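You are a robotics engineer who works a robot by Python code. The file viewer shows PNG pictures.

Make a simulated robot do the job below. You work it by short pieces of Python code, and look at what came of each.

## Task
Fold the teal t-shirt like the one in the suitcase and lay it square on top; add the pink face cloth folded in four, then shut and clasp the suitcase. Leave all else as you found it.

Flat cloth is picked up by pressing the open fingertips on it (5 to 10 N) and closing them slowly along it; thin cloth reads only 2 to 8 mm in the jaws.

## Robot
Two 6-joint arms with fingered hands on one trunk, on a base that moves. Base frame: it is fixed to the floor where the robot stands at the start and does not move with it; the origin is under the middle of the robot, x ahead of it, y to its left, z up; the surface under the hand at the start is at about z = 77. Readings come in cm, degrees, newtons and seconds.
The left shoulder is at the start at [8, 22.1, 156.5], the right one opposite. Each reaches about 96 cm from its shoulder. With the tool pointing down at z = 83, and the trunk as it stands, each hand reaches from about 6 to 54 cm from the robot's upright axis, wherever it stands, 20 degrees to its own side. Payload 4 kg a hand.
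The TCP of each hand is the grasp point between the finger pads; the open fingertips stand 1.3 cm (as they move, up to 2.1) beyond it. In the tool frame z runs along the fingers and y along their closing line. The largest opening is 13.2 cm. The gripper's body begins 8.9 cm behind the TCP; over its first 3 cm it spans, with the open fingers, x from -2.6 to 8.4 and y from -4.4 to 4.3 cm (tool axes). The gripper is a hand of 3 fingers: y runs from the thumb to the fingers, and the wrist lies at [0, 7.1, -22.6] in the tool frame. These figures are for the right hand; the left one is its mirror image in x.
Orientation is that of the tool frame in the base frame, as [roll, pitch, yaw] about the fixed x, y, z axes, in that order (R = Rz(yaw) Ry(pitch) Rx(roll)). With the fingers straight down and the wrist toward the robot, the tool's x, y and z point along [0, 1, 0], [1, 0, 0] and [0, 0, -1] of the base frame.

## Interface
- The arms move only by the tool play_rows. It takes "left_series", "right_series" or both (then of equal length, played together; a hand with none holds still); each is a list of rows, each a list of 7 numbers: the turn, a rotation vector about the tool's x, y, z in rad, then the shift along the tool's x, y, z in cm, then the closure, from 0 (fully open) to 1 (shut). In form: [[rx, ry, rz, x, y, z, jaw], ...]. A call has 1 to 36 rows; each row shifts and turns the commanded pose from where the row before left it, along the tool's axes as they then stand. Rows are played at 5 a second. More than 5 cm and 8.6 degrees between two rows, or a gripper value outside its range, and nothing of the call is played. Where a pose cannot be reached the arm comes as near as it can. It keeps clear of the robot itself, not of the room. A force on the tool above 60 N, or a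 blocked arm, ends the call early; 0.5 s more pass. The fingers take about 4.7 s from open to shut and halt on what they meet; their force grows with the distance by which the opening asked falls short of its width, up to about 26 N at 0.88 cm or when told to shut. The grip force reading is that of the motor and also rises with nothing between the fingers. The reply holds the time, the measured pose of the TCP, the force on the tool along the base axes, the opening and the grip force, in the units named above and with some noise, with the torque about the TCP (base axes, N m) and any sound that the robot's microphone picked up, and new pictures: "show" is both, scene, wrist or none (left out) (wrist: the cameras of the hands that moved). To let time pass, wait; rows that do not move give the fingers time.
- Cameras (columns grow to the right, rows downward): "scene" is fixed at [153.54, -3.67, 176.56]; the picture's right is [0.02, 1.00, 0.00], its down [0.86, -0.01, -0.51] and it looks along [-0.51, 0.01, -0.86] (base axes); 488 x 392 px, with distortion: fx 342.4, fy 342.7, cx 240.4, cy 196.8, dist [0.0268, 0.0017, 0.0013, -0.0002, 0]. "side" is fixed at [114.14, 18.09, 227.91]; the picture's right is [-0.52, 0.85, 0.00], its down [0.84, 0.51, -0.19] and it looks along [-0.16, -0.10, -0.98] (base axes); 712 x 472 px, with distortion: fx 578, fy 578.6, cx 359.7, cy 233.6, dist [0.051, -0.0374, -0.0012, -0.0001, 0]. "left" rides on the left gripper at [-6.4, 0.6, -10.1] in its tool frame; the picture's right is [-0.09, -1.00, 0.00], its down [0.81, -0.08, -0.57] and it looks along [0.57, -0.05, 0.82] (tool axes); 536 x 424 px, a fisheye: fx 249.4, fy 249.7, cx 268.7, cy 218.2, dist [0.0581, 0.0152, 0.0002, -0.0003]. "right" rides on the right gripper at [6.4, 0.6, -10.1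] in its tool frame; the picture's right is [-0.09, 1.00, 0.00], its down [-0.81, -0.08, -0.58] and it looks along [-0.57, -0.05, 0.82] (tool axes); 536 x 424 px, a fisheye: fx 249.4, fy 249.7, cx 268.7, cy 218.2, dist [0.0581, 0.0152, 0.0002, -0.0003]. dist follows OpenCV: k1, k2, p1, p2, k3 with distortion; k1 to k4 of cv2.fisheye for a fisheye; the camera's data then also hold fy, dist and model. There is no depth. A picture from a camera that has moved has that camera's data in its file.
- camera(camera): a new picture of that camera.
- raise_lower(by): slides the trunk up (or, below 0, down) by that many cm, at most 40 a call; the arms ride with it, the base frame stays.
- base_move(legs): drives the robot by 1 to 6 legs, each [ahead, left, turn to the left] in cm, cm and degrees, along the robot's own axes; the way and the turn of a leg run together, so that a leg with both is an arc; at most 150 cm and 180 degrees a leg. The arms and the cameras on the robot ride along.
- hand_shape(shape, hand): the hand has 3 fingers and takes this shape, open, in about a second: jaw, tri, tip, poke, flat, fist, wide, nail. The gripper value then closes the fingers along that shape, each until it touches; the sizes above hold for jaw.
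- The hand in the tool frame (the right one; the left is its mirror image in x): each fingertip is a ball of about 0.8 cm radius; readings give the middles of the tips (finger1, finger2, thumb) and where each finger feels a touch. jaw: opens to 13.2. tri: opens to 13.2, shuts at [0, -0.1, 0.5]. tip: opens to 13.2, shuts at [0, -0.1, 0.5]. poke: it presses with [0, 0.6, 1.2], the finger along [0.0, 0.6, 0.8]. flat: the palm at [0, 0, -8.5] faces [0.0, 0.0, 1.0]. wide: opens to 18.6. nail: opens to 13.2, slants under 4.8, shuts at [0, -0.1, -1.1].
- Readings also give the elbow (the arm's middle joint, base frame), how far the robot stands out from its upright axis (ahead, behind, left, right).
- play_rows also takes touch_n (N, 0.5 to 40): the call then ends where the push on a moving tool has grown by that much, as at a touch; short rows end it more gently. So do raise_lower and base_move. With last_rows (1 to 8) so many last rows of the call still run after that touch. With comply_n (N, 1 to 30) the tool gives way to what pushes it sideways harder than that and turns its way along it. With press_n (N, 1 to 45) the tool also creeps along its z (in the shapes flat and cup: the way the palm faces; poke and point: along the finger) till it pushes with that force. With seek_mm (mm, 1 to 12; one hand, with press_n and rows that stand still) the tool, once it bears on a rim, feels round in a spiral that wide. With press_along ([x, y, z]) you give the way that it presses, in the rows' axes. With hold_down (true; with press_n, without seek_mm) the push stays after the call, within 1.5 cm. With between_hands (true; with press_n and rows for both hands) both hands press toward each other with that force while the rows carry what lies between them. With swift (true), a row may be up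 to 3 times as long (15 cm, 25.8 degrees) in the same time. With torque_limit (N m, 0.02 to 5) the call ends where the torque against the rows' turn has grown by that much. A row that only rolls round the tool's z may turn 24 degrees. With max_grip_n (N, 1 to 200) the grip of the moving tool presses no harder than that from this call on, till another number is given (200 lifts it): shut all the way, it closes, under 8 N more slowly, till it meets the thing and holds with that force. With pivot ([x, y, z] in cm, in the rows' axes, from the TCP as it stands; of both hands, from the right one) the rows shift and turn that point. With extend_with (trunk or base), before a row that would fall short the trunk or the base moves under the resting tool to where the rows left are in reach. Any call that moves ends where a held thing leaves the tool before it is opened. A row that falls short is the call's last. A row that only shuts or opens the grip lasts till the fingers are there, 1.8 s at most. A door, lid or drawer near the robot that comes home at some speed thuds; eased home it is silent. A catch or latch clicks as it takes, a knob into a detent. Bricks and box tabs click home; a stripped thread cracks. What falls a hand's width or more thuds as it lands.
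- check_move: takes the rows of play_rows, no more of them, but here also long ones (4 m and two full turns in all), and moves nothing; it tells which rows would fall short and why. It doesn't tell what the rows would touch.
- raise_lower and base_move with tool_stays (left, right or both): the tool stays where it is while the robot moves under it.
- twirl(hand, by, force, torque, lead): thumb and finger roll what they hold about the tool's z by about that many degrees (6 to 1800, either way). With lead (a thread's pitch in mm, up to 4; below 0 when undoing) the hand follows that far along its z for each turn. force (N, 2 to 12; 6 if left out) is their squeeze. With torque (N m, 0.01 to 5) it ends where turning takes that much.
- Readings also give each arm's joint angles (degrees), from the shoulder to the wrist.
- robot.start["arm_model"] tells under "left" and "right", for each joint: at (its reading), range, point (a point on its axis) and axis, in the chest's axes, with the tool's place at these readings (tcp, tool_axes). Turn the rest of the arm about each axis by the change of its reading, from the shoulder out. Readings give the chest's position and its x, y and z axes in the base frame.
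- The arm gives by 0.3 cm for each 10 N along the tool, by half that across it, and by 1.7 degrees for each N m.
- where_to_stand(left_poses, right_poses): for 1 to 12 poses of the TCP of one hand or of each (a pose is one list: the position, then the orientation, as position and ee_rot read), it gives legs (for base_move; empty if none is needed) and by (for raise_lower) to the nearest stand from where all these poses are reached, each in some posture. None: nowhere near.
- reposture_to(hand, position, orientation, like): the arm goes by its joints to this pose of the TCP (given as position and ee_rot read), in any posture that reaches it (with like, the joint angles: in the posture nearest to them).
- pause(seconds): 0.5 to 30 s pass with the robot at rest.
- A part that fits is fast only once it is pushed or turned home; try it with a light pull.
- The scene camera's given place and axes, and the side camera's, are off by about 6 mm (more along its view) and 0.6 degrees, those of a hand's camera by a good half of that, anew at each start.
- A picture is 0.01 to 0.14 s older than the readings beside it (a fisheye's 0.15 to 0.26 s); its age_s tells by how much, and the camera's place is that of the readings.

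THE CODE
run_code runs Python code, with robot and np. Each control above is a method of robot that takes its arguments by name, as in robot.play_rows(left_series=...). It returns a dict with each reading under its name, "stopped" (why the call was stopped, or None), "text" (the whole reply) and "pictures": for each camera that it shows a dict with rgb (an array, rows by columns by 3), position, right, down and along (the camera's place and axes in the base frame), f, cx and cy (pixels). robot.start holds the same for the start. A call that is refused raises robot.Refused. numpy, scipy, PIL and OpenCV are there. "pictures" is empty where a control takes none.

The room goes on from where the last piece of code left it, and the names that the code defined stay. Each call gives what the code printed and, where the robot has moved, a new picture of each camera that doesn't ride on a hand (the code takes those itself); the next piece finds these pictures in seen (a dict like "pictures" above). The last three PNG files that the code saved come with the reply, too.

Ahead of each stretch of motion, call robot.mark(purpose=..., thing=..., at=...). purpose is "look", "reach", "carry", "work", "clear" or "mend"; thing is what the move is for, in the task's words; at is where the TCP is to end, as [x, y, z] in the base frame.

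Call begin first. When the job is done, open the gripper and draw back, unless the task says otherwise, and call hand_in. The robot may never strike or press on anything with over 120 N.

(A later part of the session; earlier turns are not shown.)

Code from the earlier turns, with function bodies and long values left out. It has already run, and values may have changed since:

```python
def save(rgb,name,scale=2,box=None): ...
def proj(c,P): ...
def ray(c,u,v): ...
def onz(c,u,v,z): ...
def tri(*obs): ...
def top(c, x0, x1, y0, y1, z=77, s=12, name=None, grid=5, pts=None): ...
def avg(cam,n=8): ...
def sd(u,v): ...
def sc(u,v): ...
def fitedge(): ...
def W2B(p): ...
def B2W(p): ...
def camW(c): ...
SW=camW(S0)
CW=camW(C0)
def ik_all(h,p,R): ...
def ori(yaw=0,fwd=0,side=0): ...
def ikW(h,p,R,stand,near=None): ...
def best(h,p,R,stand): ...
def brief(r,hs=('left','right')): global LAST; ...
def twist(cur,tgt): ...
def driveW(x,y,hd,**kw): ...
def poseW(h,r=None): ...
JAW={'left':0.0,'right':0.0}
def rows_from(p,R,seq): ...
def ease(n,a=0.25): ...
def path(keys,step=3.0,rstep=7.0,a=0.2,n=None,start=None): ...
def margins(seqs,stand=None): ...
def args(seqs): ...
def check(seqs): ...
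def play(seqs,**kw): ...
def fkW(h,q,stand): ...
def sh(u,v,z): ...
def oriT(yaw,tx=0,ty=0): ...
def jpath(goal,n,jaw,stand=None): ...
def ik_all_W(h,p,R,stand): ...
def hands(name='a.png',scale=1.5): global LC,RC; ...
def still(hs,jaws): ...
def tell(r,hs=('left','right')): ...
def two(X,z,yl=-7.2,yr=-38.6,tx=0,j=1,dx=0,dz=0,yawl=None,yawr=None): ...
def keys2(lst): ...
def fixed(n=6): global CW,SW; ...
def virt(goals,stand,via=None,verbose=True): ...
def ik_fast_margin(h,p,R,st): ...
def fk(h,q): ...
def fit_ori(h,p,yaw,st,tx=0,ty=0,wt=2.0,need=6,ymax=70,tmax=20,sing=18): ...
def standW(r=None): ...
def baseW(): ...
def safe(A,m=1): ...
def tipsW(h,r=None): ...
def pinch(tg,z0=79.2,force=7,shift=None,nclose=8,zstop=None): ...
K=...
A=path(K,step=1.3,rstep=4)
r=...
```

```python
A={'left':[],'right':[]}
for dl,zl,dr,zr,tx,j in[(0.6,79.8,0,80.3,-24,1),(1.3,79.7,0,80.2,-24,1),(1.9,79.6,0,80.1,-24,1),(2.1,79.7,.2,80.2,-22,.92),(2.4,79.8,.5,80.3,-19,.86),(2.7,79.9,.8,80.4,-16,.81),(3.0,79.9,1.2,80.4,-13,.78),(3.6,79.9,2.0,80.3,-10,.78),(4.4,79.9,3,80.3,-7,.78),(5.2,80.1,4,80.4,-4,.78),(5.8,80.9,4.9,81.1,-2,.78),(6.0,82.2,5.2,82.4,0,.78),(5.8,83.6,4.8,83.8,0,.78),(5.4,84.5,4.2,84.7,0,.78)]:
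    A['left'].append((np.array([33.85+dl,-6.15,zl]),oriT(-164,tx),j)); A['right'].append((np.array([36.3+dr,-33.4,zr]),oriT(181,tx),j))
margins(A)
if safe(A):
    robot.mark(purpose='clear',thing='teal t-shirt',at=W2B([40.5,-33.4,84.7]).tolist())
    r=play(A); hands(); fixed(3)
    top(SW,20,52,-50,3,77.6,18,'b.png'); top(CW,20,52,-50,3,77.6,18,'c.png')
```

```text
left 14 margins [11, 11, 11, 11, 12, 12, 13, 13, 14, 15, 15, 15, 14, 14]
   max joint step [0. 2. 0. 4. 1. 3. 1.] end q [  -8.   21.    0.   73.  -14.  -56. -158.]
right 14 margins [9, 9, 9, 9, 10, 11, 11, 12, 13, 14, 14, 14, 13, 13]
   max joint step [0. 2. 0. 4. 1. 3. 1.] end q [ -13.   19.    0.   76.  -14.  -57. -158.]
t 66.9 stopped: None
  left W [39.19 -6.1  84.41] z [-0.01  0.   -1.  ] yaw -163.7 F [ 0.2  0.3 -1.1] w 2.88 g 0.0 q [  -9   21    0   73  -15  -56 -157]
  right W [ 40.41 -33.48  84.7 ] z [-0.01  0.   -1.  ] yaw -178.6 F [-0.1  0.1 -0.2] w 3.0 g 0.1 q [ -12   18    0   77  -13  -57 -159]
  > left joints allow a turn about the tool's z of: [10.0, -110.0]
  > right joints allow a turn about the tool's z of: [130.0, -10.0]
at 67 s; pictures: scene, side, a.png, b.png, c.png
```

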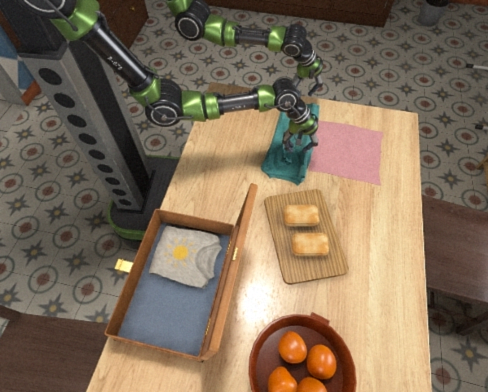

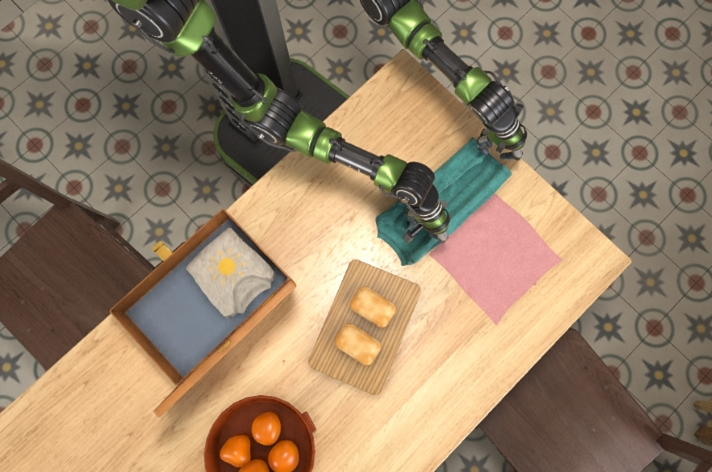

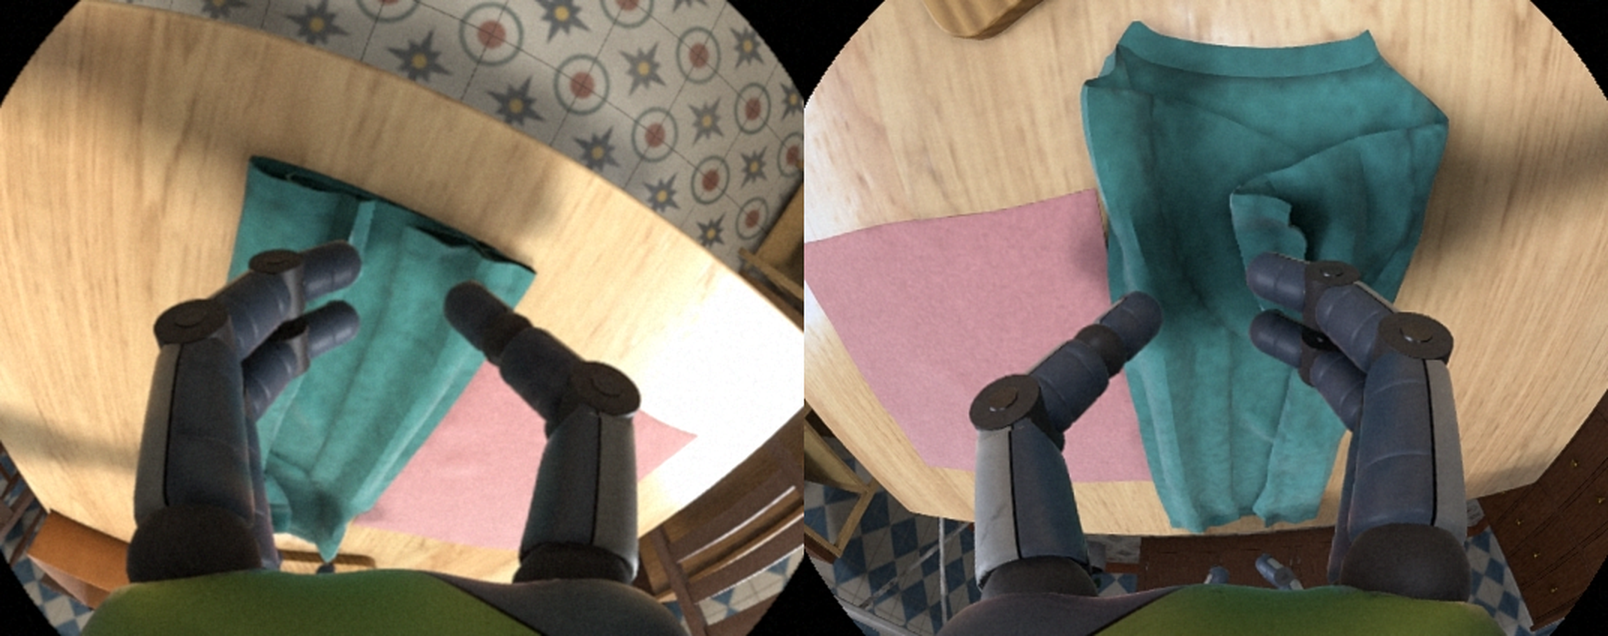

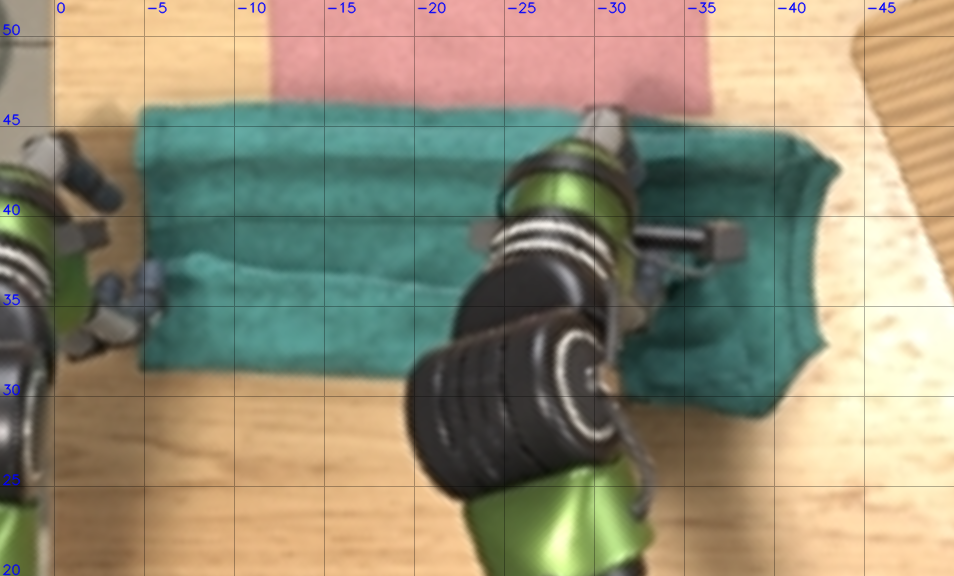

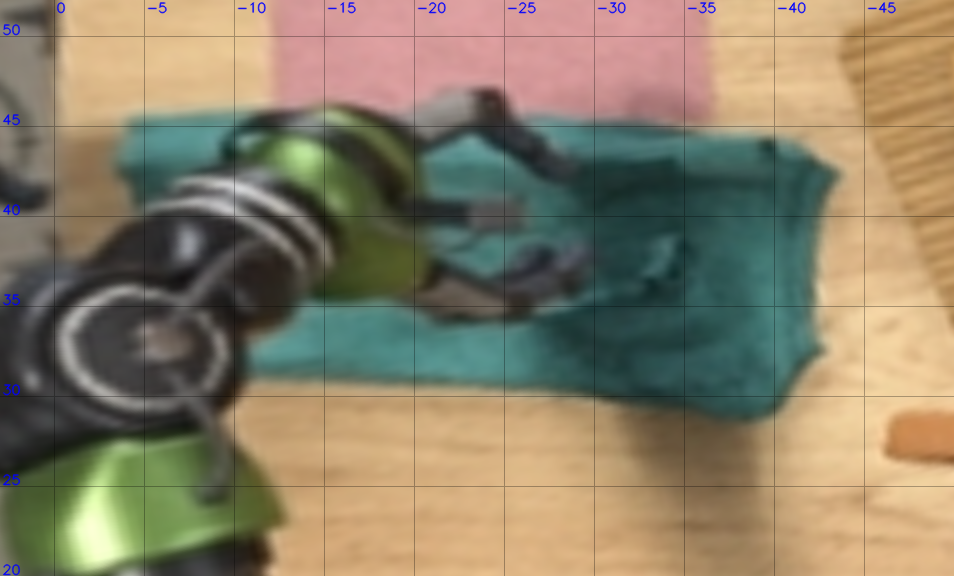

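```python
LC=camW(avg('left',4)); RC=camW(avg('right',4))
save(RC['rgb'],'a.png',6,(230,90,400,300))
top(RC,26,48,-45,-20,78.3,36,'b.png',grid=2); save(LC['rgb'],'c.png',6,(150,90,370,260))
print(tri((RC,1233/1.5-536,195/1.5),(CW,*proj(CW,[38.6,-35,77.6]))))
```

```text
(array([ 38.85, -35.2 ,  77.78]), [0.25, 0.25])
at 67 s; pictures: a.png, b.png, c.png
```

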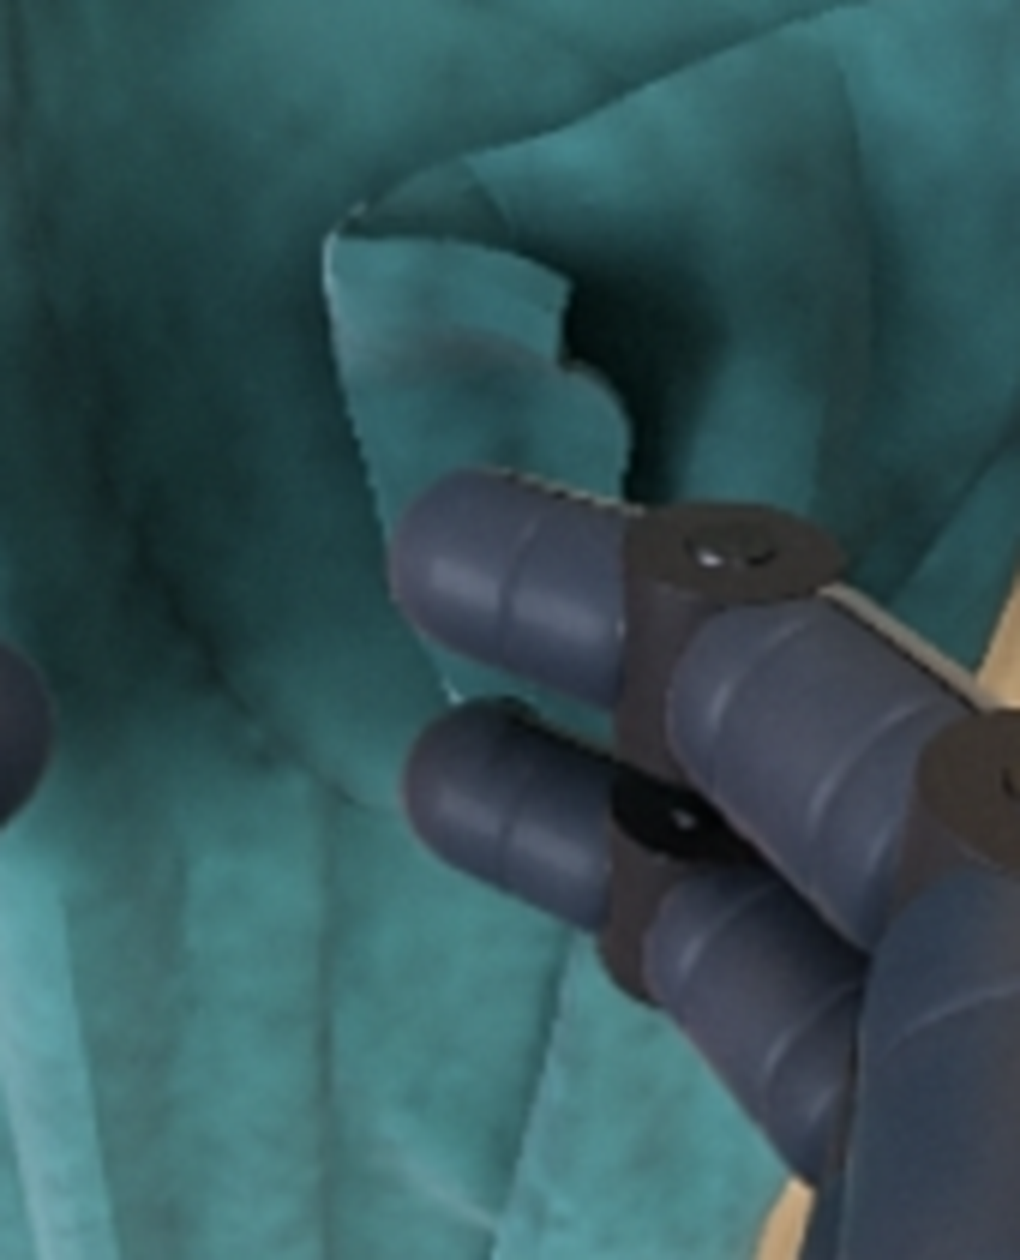

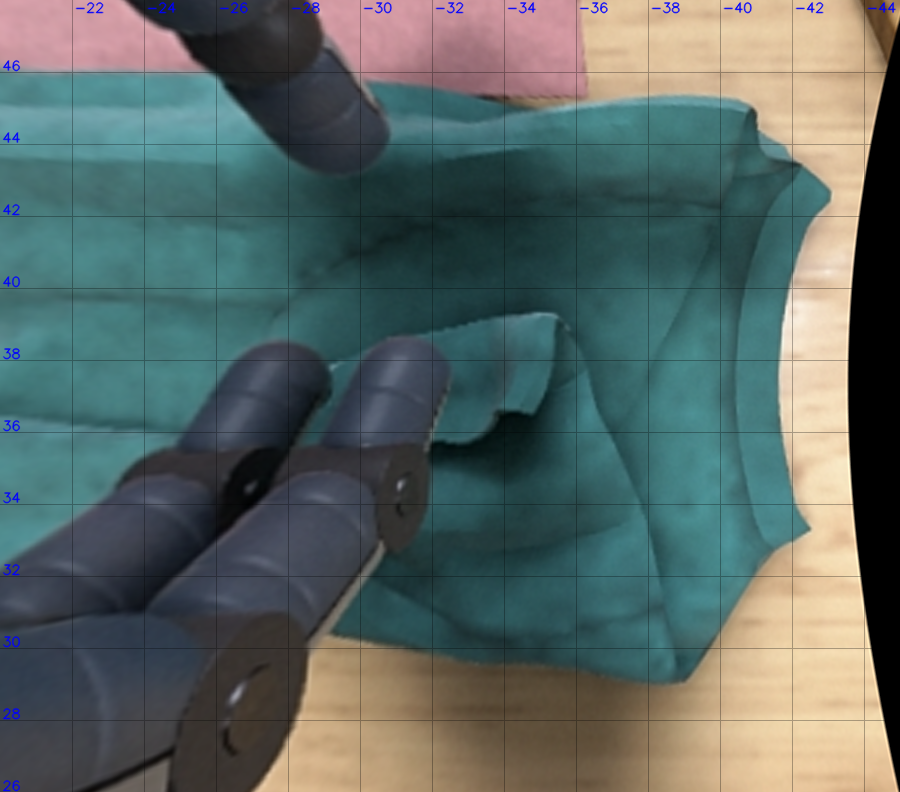

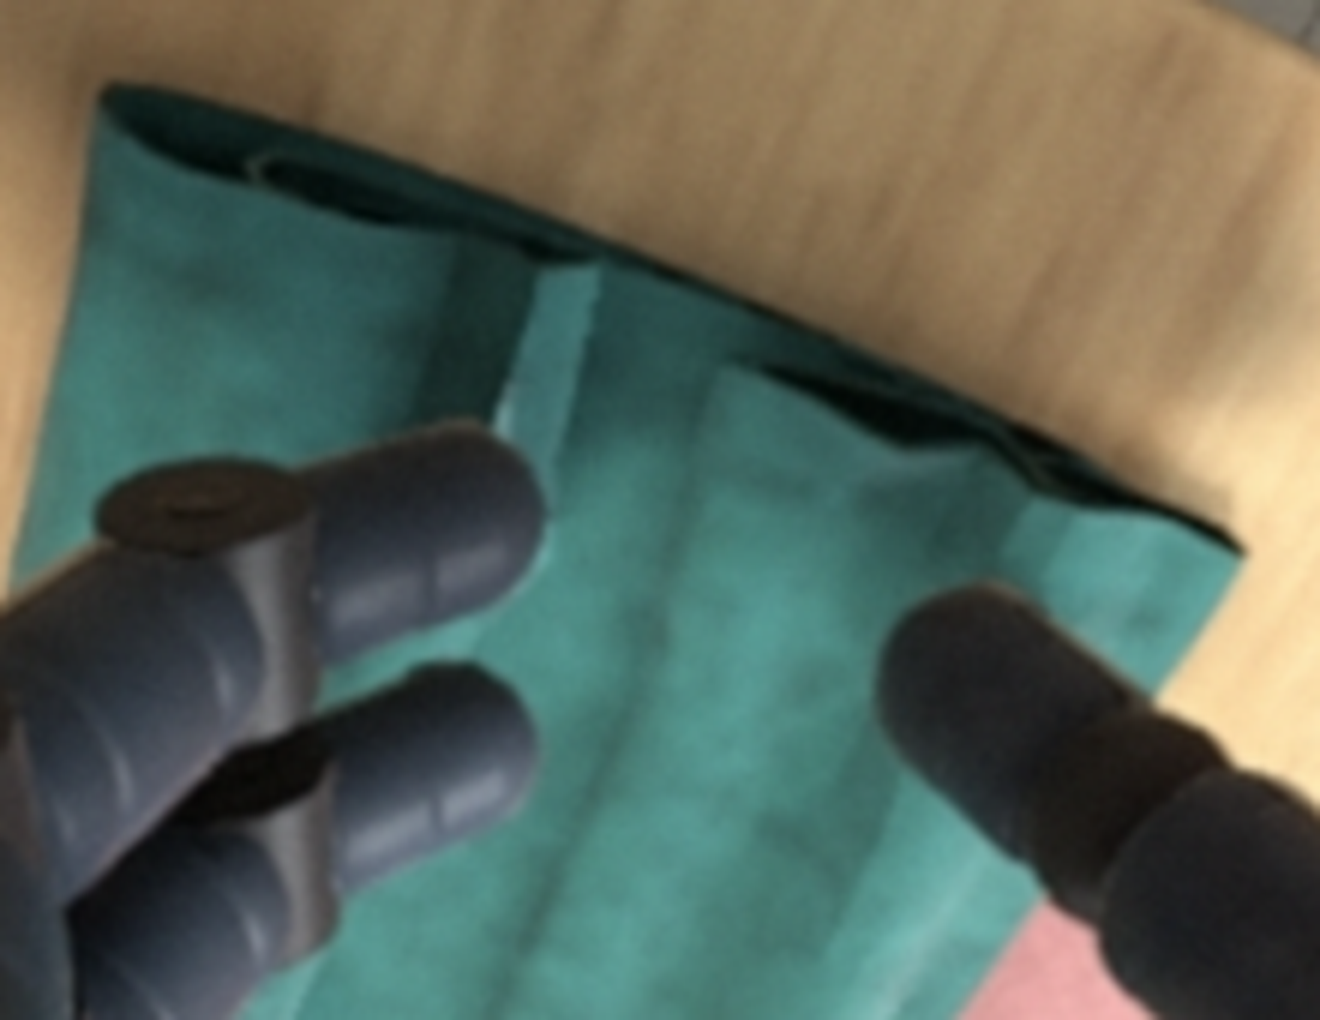

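```python
jc=1-1.4/13.2
Rk=[([35.5,-32.3,83.5],ori(181),.84),([32.8,-32.0,80.8],ori(181),jc),([33.6,-32.0,79.65],ori(181),jc),([38,-32.2,79.6],ori(181),jc),([41.6,-32.6,79.8],ori(181),jc),([41.8,-35,82],ori(180),jc),([38,-39.3,82.3],ori(179),jc),([37.3,-39.9,81.5],ori(179),jc)]
AR=path({'right':Rk},step=1.6); n=len(AR['right'])
AL=path({'left':[([38.7,-7.2,83.5],ori(-135),jc),([38.6,-7.3,81.5],ori(-120),jc)]},n=n)
A={**AL,**AR}; margins(A); check(A)
if safe(A):
    robot.mark(purpose='work',thing='teal t-shirt',at=W2B([37.3,-39.9,81.5]).tolist())
    r=play(A); hands(); fixed(3)
    top(SW,20,52,-50,3,77.6,18,'b.png'); top(RC,26,48,-45,-20,78,30,'c.png',grid=2,pts=tipsW('right'))
```

```text
left 21 margins [15, 17, 19, 22, 26, 29, 32, 35, 38, 41, 44, 47, 48, 47, 46, 45, 44, 44, 43, 43, 43]
   max joint step [0. 1. 0. 2. 2. 1. 3.] end q [ -14.   27.    0.   58.  -39.  -72. -104.]
right 21 margins [13, 13, 14, 16, 17, 18, 20, 20, 20, 19, 18, 18, 17, 16, 14, 12, 11, 10, 9, 9, 9]
   max joint step [1. 3. 0. 5. 1. 3. 2.] end q [  -7.   11.    0.   81.  -11.  -54. -163.]
n 21 max step [(np.float64(0.38), np.float64(2.4)), (np.float64(1.98), np.float64(0.5))]
every row is in reach
left fingertips at the last pose, as now bent (base frame): [[54.5, 19.1, 81.1], [56.2, 20.9, 81.1], [52.1, 23.1, 81.2]]
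right fingertips at the last pose, as now bent (base frame): [[85.7, 10.0, 81.0], [83.3, 10.5, 81.0], [85.7, 14.8, 81.1]]
t 71.7 stopped: None
  left W [38.66 -7.27 81.55] z [ 0.01 -0.   -1.  ] yaw -120.0 F [-0.3  0.3 -0.3] w 1.36 g 0.2 q [ -14   27    0   59  -39  -72 -104]
  right W [ 37.31 -39.9   81.47] z [ 0. -0. -1.] yaw 178.9 F [-0.3  0.1  0.1] w 1.4 g 0.1 q [  -6   11    0   82  -11  -54 -162]
  > left joints allow a turn about the tool's z of: [50.0, -50.0]
  > right joints allow a turn about the tool's z of: [340.0, 0.0]
at 72 s; pictures: scene, side, a.png, b.png, c.png
```

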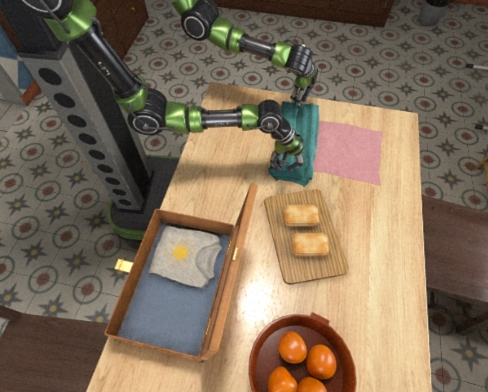

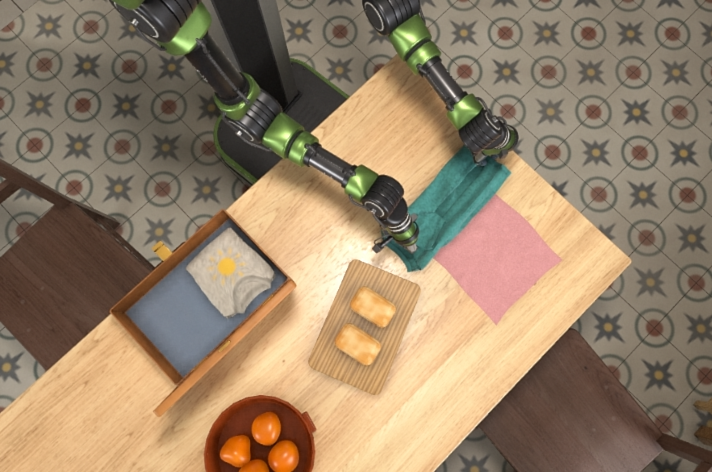

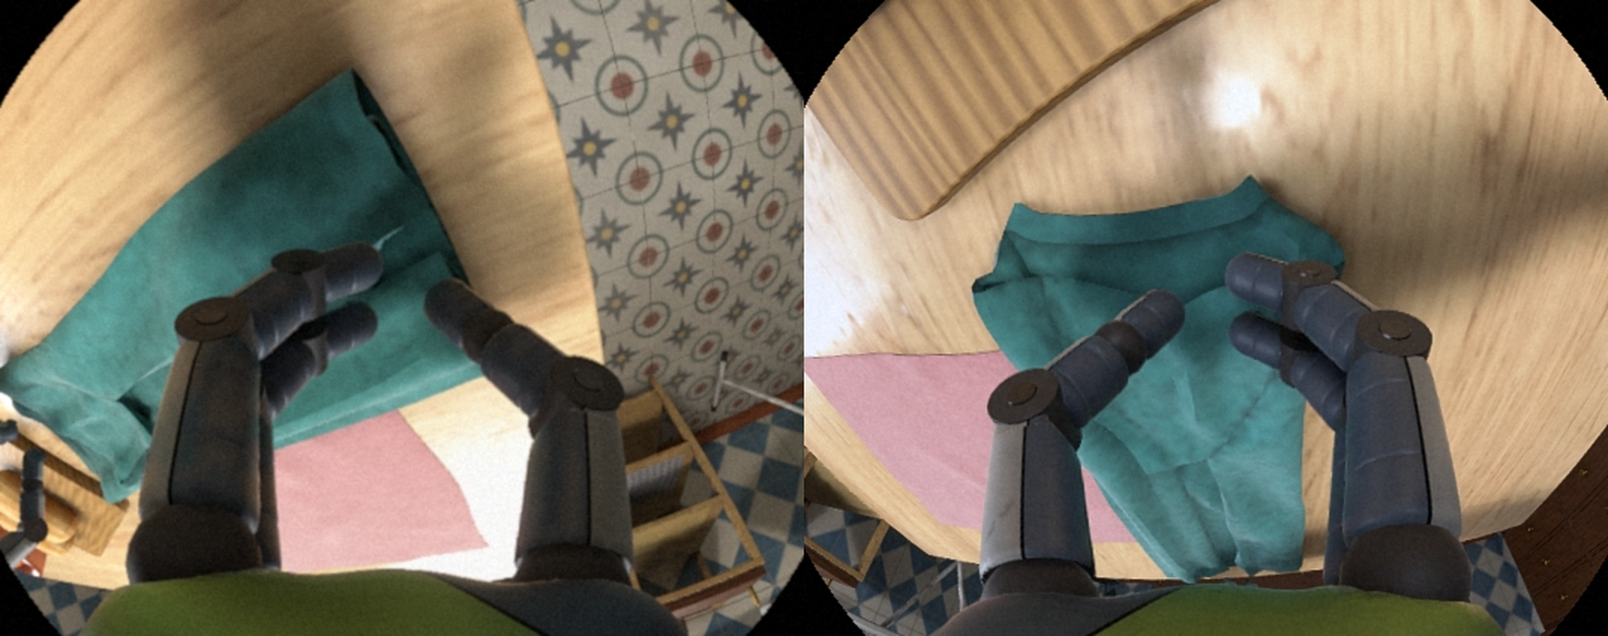

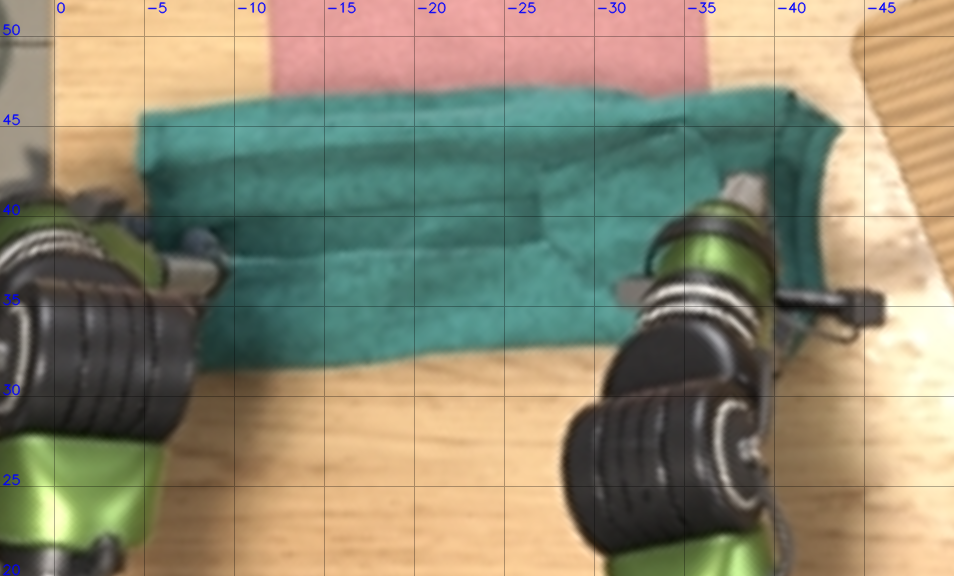

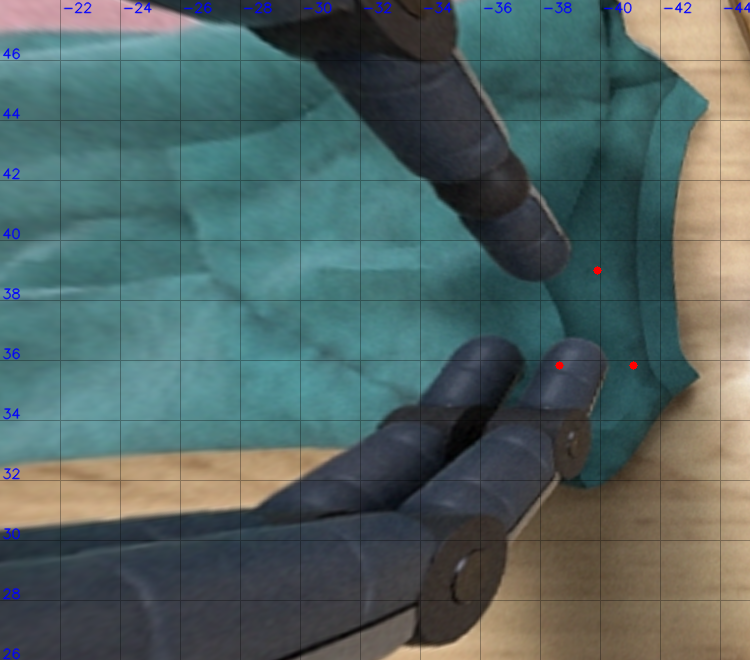

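```python
C0p=np.array([39.6,-40.0]); P0p=np.array([38.7,-7.3]); C1p=np.array([6.5,-44.0])
def slide(zl,zr,n=22):
    A={'left':[],'right':[]}; D0=np.linalg.norm(P0p-C0p); a0=np.degrees(np.arctan2(*(P0p-C0p)[::-1]))
    for t in ease(n,0.2):
        a=a0+(27-a0)*t; D=D0+0.3*min(1,3*t); px=P0p[0]-2.9*min(1,t*2.5)*(2-min(1,t*2.5))
        cy=C0p[1]+(C1p[1]-C0p[1])*t
        C=np.array([px-D*np.cos(np.radians(a)),cy]); P=np.array([px,cy+D*np.sin(np.radians(a))])
        A['left'].append((np.array([*P,zl]),ori(-120+a-a0),jc)); A['right'].append((np.array([*C,zr]),ori(179+(a-a0)*0.93),jc))
    return A
A=slide(78.6,78.5); margins(A); print(A['left'][-1][0],A['right'][-1][0])
robot.mark(purpose='work',thing='teal t-shirt',at=W2B([6.5,-44,78.5]).tolist())
if safe(A,2):
    D={'left':[(np.array([*P0p,z]),ori(-120),jc) for z in(80.8,80.1,79.6,79.2,78.9,78.6,78.3,78.0,77.7)],
       'right':[(np.array([x,C0p[1],z]),ori(179),jc) for x,z in zip([38.5,39.4]+[39.6]*7,(80.8,80.1,79.5,79.1,78.8,78.5,78.2,77.9,77.6))]}
    r=play(D,touch_n=3)
    r=robot.play_rows(**still(('left','right'),[jc]*4),press_n=4); tell(r)
    hands()
```

```text
left 22 margins [47, 48, 49, 50, 51, 52, 53, 51, 48, 45, 43, 40, 38, 35, 33, 31, 29, 26, 24, 23, 22, 21]
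   max joint step [1. 2. 0. 3. 1. 1. 3.] end q [ -31.   25.    0.   57.  -19.  -45. -150.]
right 22 margins [11, 13, 17, 21, 26, 31, 35, 40, 44, 45, 43, 42, 40, 39, 37, 34, 32, 29, 27, 25, 24, 23]
   max joint step [1. 4. 0. 5. 3. 3. 5.] end q [-29. -26.   0. 112. -40. -92. -83.]
[ 35.8        -29.01269175  78.6       ] [  6.38575139 -44.          78.5       ]
t 74.4 stopped: stopped in row 7 (left hand): the force on the tool changed by as much as was asked; the commanded pose now lies on the row's line, as far along as the tool got
  left W [38.8  -7.39 78.93] z [-0. -0. -1.] yaw -120.1 F [-0.4  1.5  1.1] w 1.36 g 0.0 q [ -14   29    0   51  -40  -68 -100]
  right W [ 39.61 -40.02  78.72] z [ 0. -0. -1.] yaw 178.9 F [-0.6 -0.4  0.6] w 1.4 g 0.0 q [  -6   15    0   72  -12  -48 -162]
  > left joints allow a turn about the tool's z of: [50.0, -40.0]
  > right joints allow a turn about the tool's z of: [120.0, 0.0]
  > stopped in row 7 (left hand): the force on the tool changed by as much as was asked; the commanded pose now lies on the row's line, as far along as the tool got
t 75.8 stopped: None
  left W [38.76 -7.38 78.85] z [-0. -0. -1.] yaw -120.1 F [0.6 1.6 2.2] w 1.52 g 0.0 q [ -14   29    0   50  -40  -68 -100]
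  right W [ 39.59 -39.98  78.59] z [-0.  0. -1.] yaw 178.9 F [-1.1 -0.6  4.4] w 1.44 g 0.2 q [  -6   15    0   71  -12  -47 -162]
   left {'fingertips': [[-1.25, 1.52, 0.47], [1.25, 1.62, 0.58], [0.02, -1.64, 0.44]]}
   right {'fingertips': [[1.23, 1.49, 0.48], [-1.21, 1.53, 0.52], [-0.03, -1.67, 0.35]]}
at 76 s; pictures: scene, side, a.png
```

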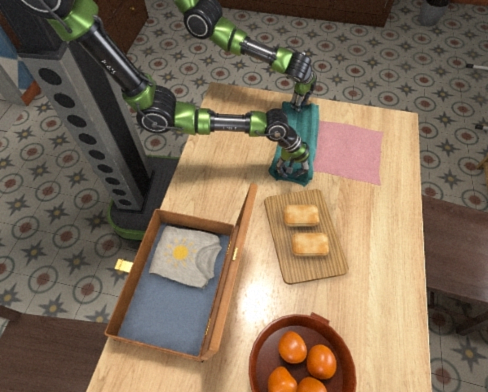

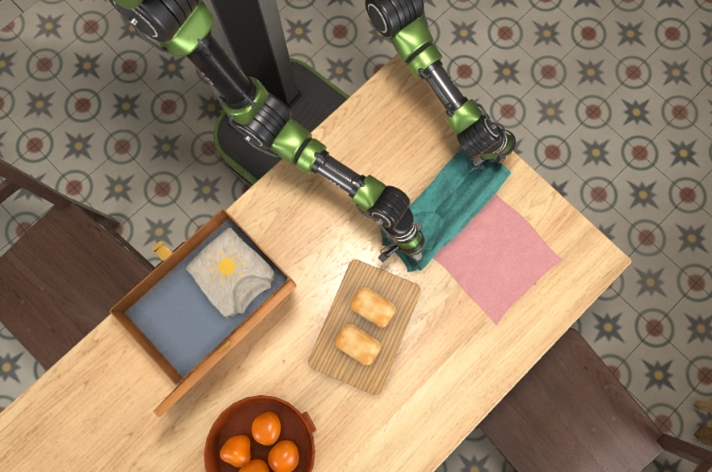

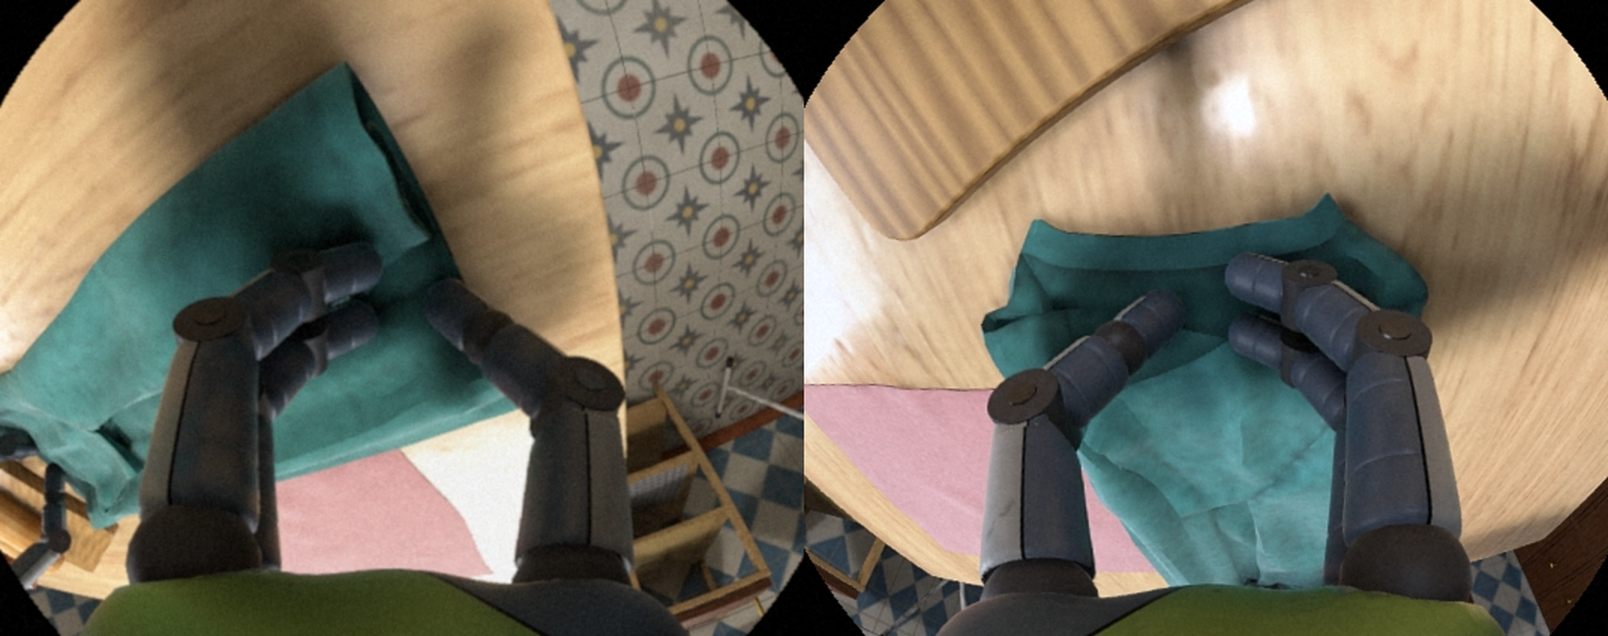

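```python
zl=poseW('left')[0][2]; zr=poseW('right')[0][2]
SL=slide(zl,zr)
r=play({h:s[:8] for h,s in SL.items()},press_n=4); hands(); fixed(2)
top(SW,0,52,-55,3,77.6,15,'b.png')
```

```text
t 78.2 stopped: None
  left W [ 35.87 -10.36  78.74] z [-0.  0. -1.] yaw -142.1 F [-0.4  2.   5. ] w 1.2 g 1.1 q [ -17   20    0   65  -34  -60 -121]
  right W [ 24.54 -41.31  78.58] z [ 0.  0. -1.] yaw 158.4 F [1.7 0.4 5.3] w 1.44 g 0.2 q [ -13   -7    0   97  -29  -61 -132]
  > left joints allow a turn about the tool's z of: [30.0, -80.0]
  > right joints allow a turn about the tool's z of: [90.0, -30.0]
at 78 s; pictures: scene, side, a.png, b.png
```

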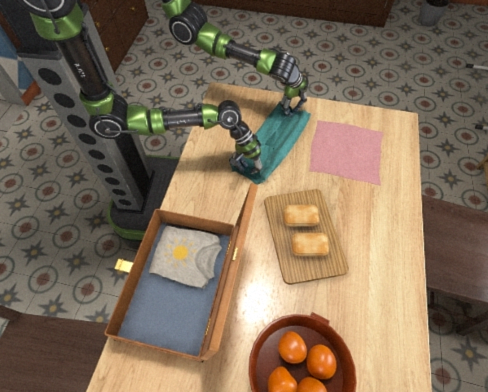

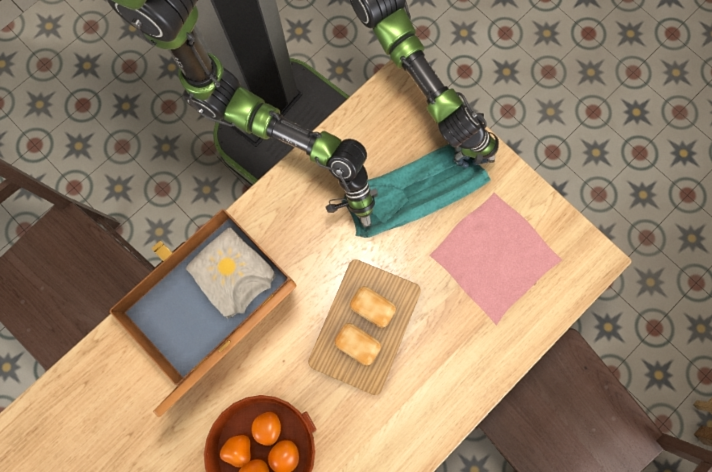

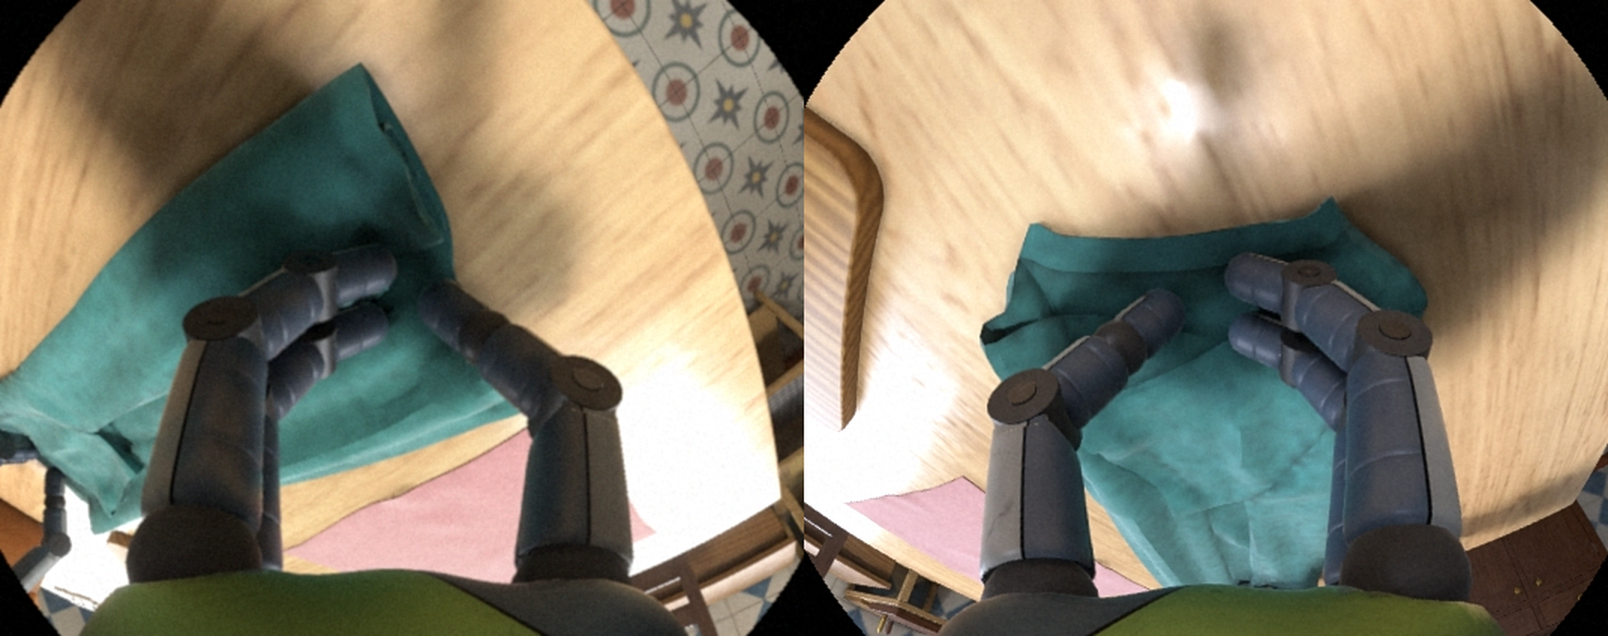

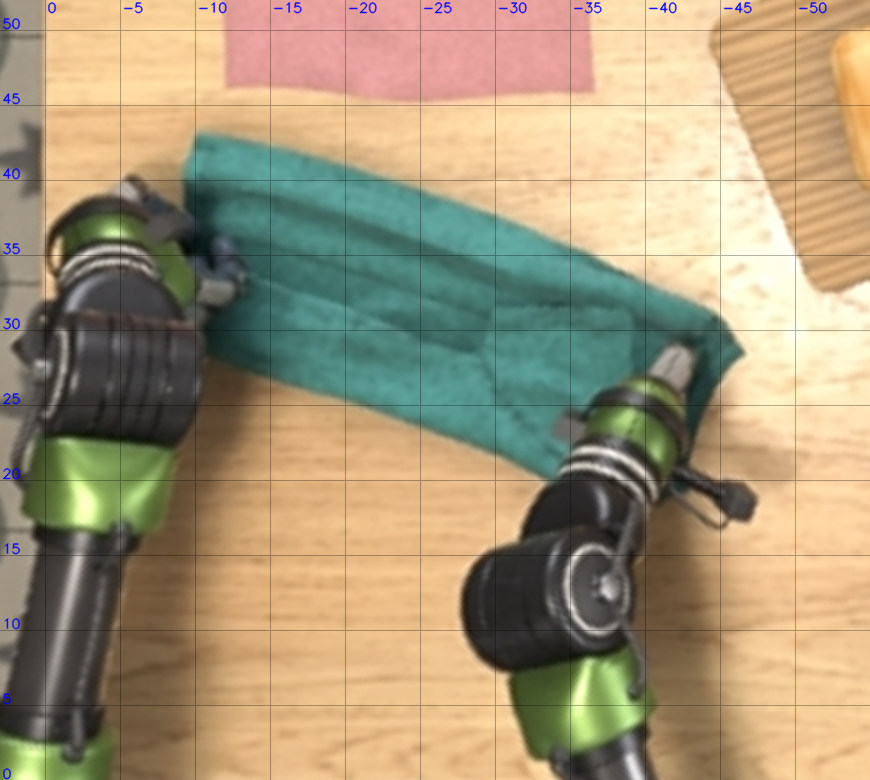

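```python
zl=poseW('left')[0][2]; zr=poseW('right')[0][2]
SL=slide(zl,zr); A={h:s[8:] for h,s in SL.items()}
for i,(p,R,j) in enumerate(A['left']):
    d=p-A['right'][i][0]; d[2]=0; A['left'][i]=(p+d/np.linalg.norm(d)*0.25*min(1,(i+1)/5),R,j)
r=play(A,press_n=4); hands(); fixed(2)
top(SW,-3,52,-62,-10,77.6,16,'b.png'); top(CW,-3,52,-62,-10,77.6,16,'c.png')
```

```text
t 81.7 stopped: None
  left W [ 36.05 -28.87  78.81] z [ 0.  0. -1.] yaw 175.6 F [-0.5  2.5  4.4] w 1.12 g 1.0 q [ -32   25    0   56  -19  -45 -150]
  right W [  6.31 -44.04  78.64] z [ 0.  0. -1.] yaw 119.1 F [0.9 0.4 3.5] w 1.44 g 0.0 q [-29 -26   0 113 -40 -91 -82]
  > left joints allow a turn about the tool's z of: [10.0, -60.0]
  > right joints allow a turn about the tool's z of: [40.0, -70.0]
at 82 s; pictures: scene, side, a.png, b.png, c.png
```

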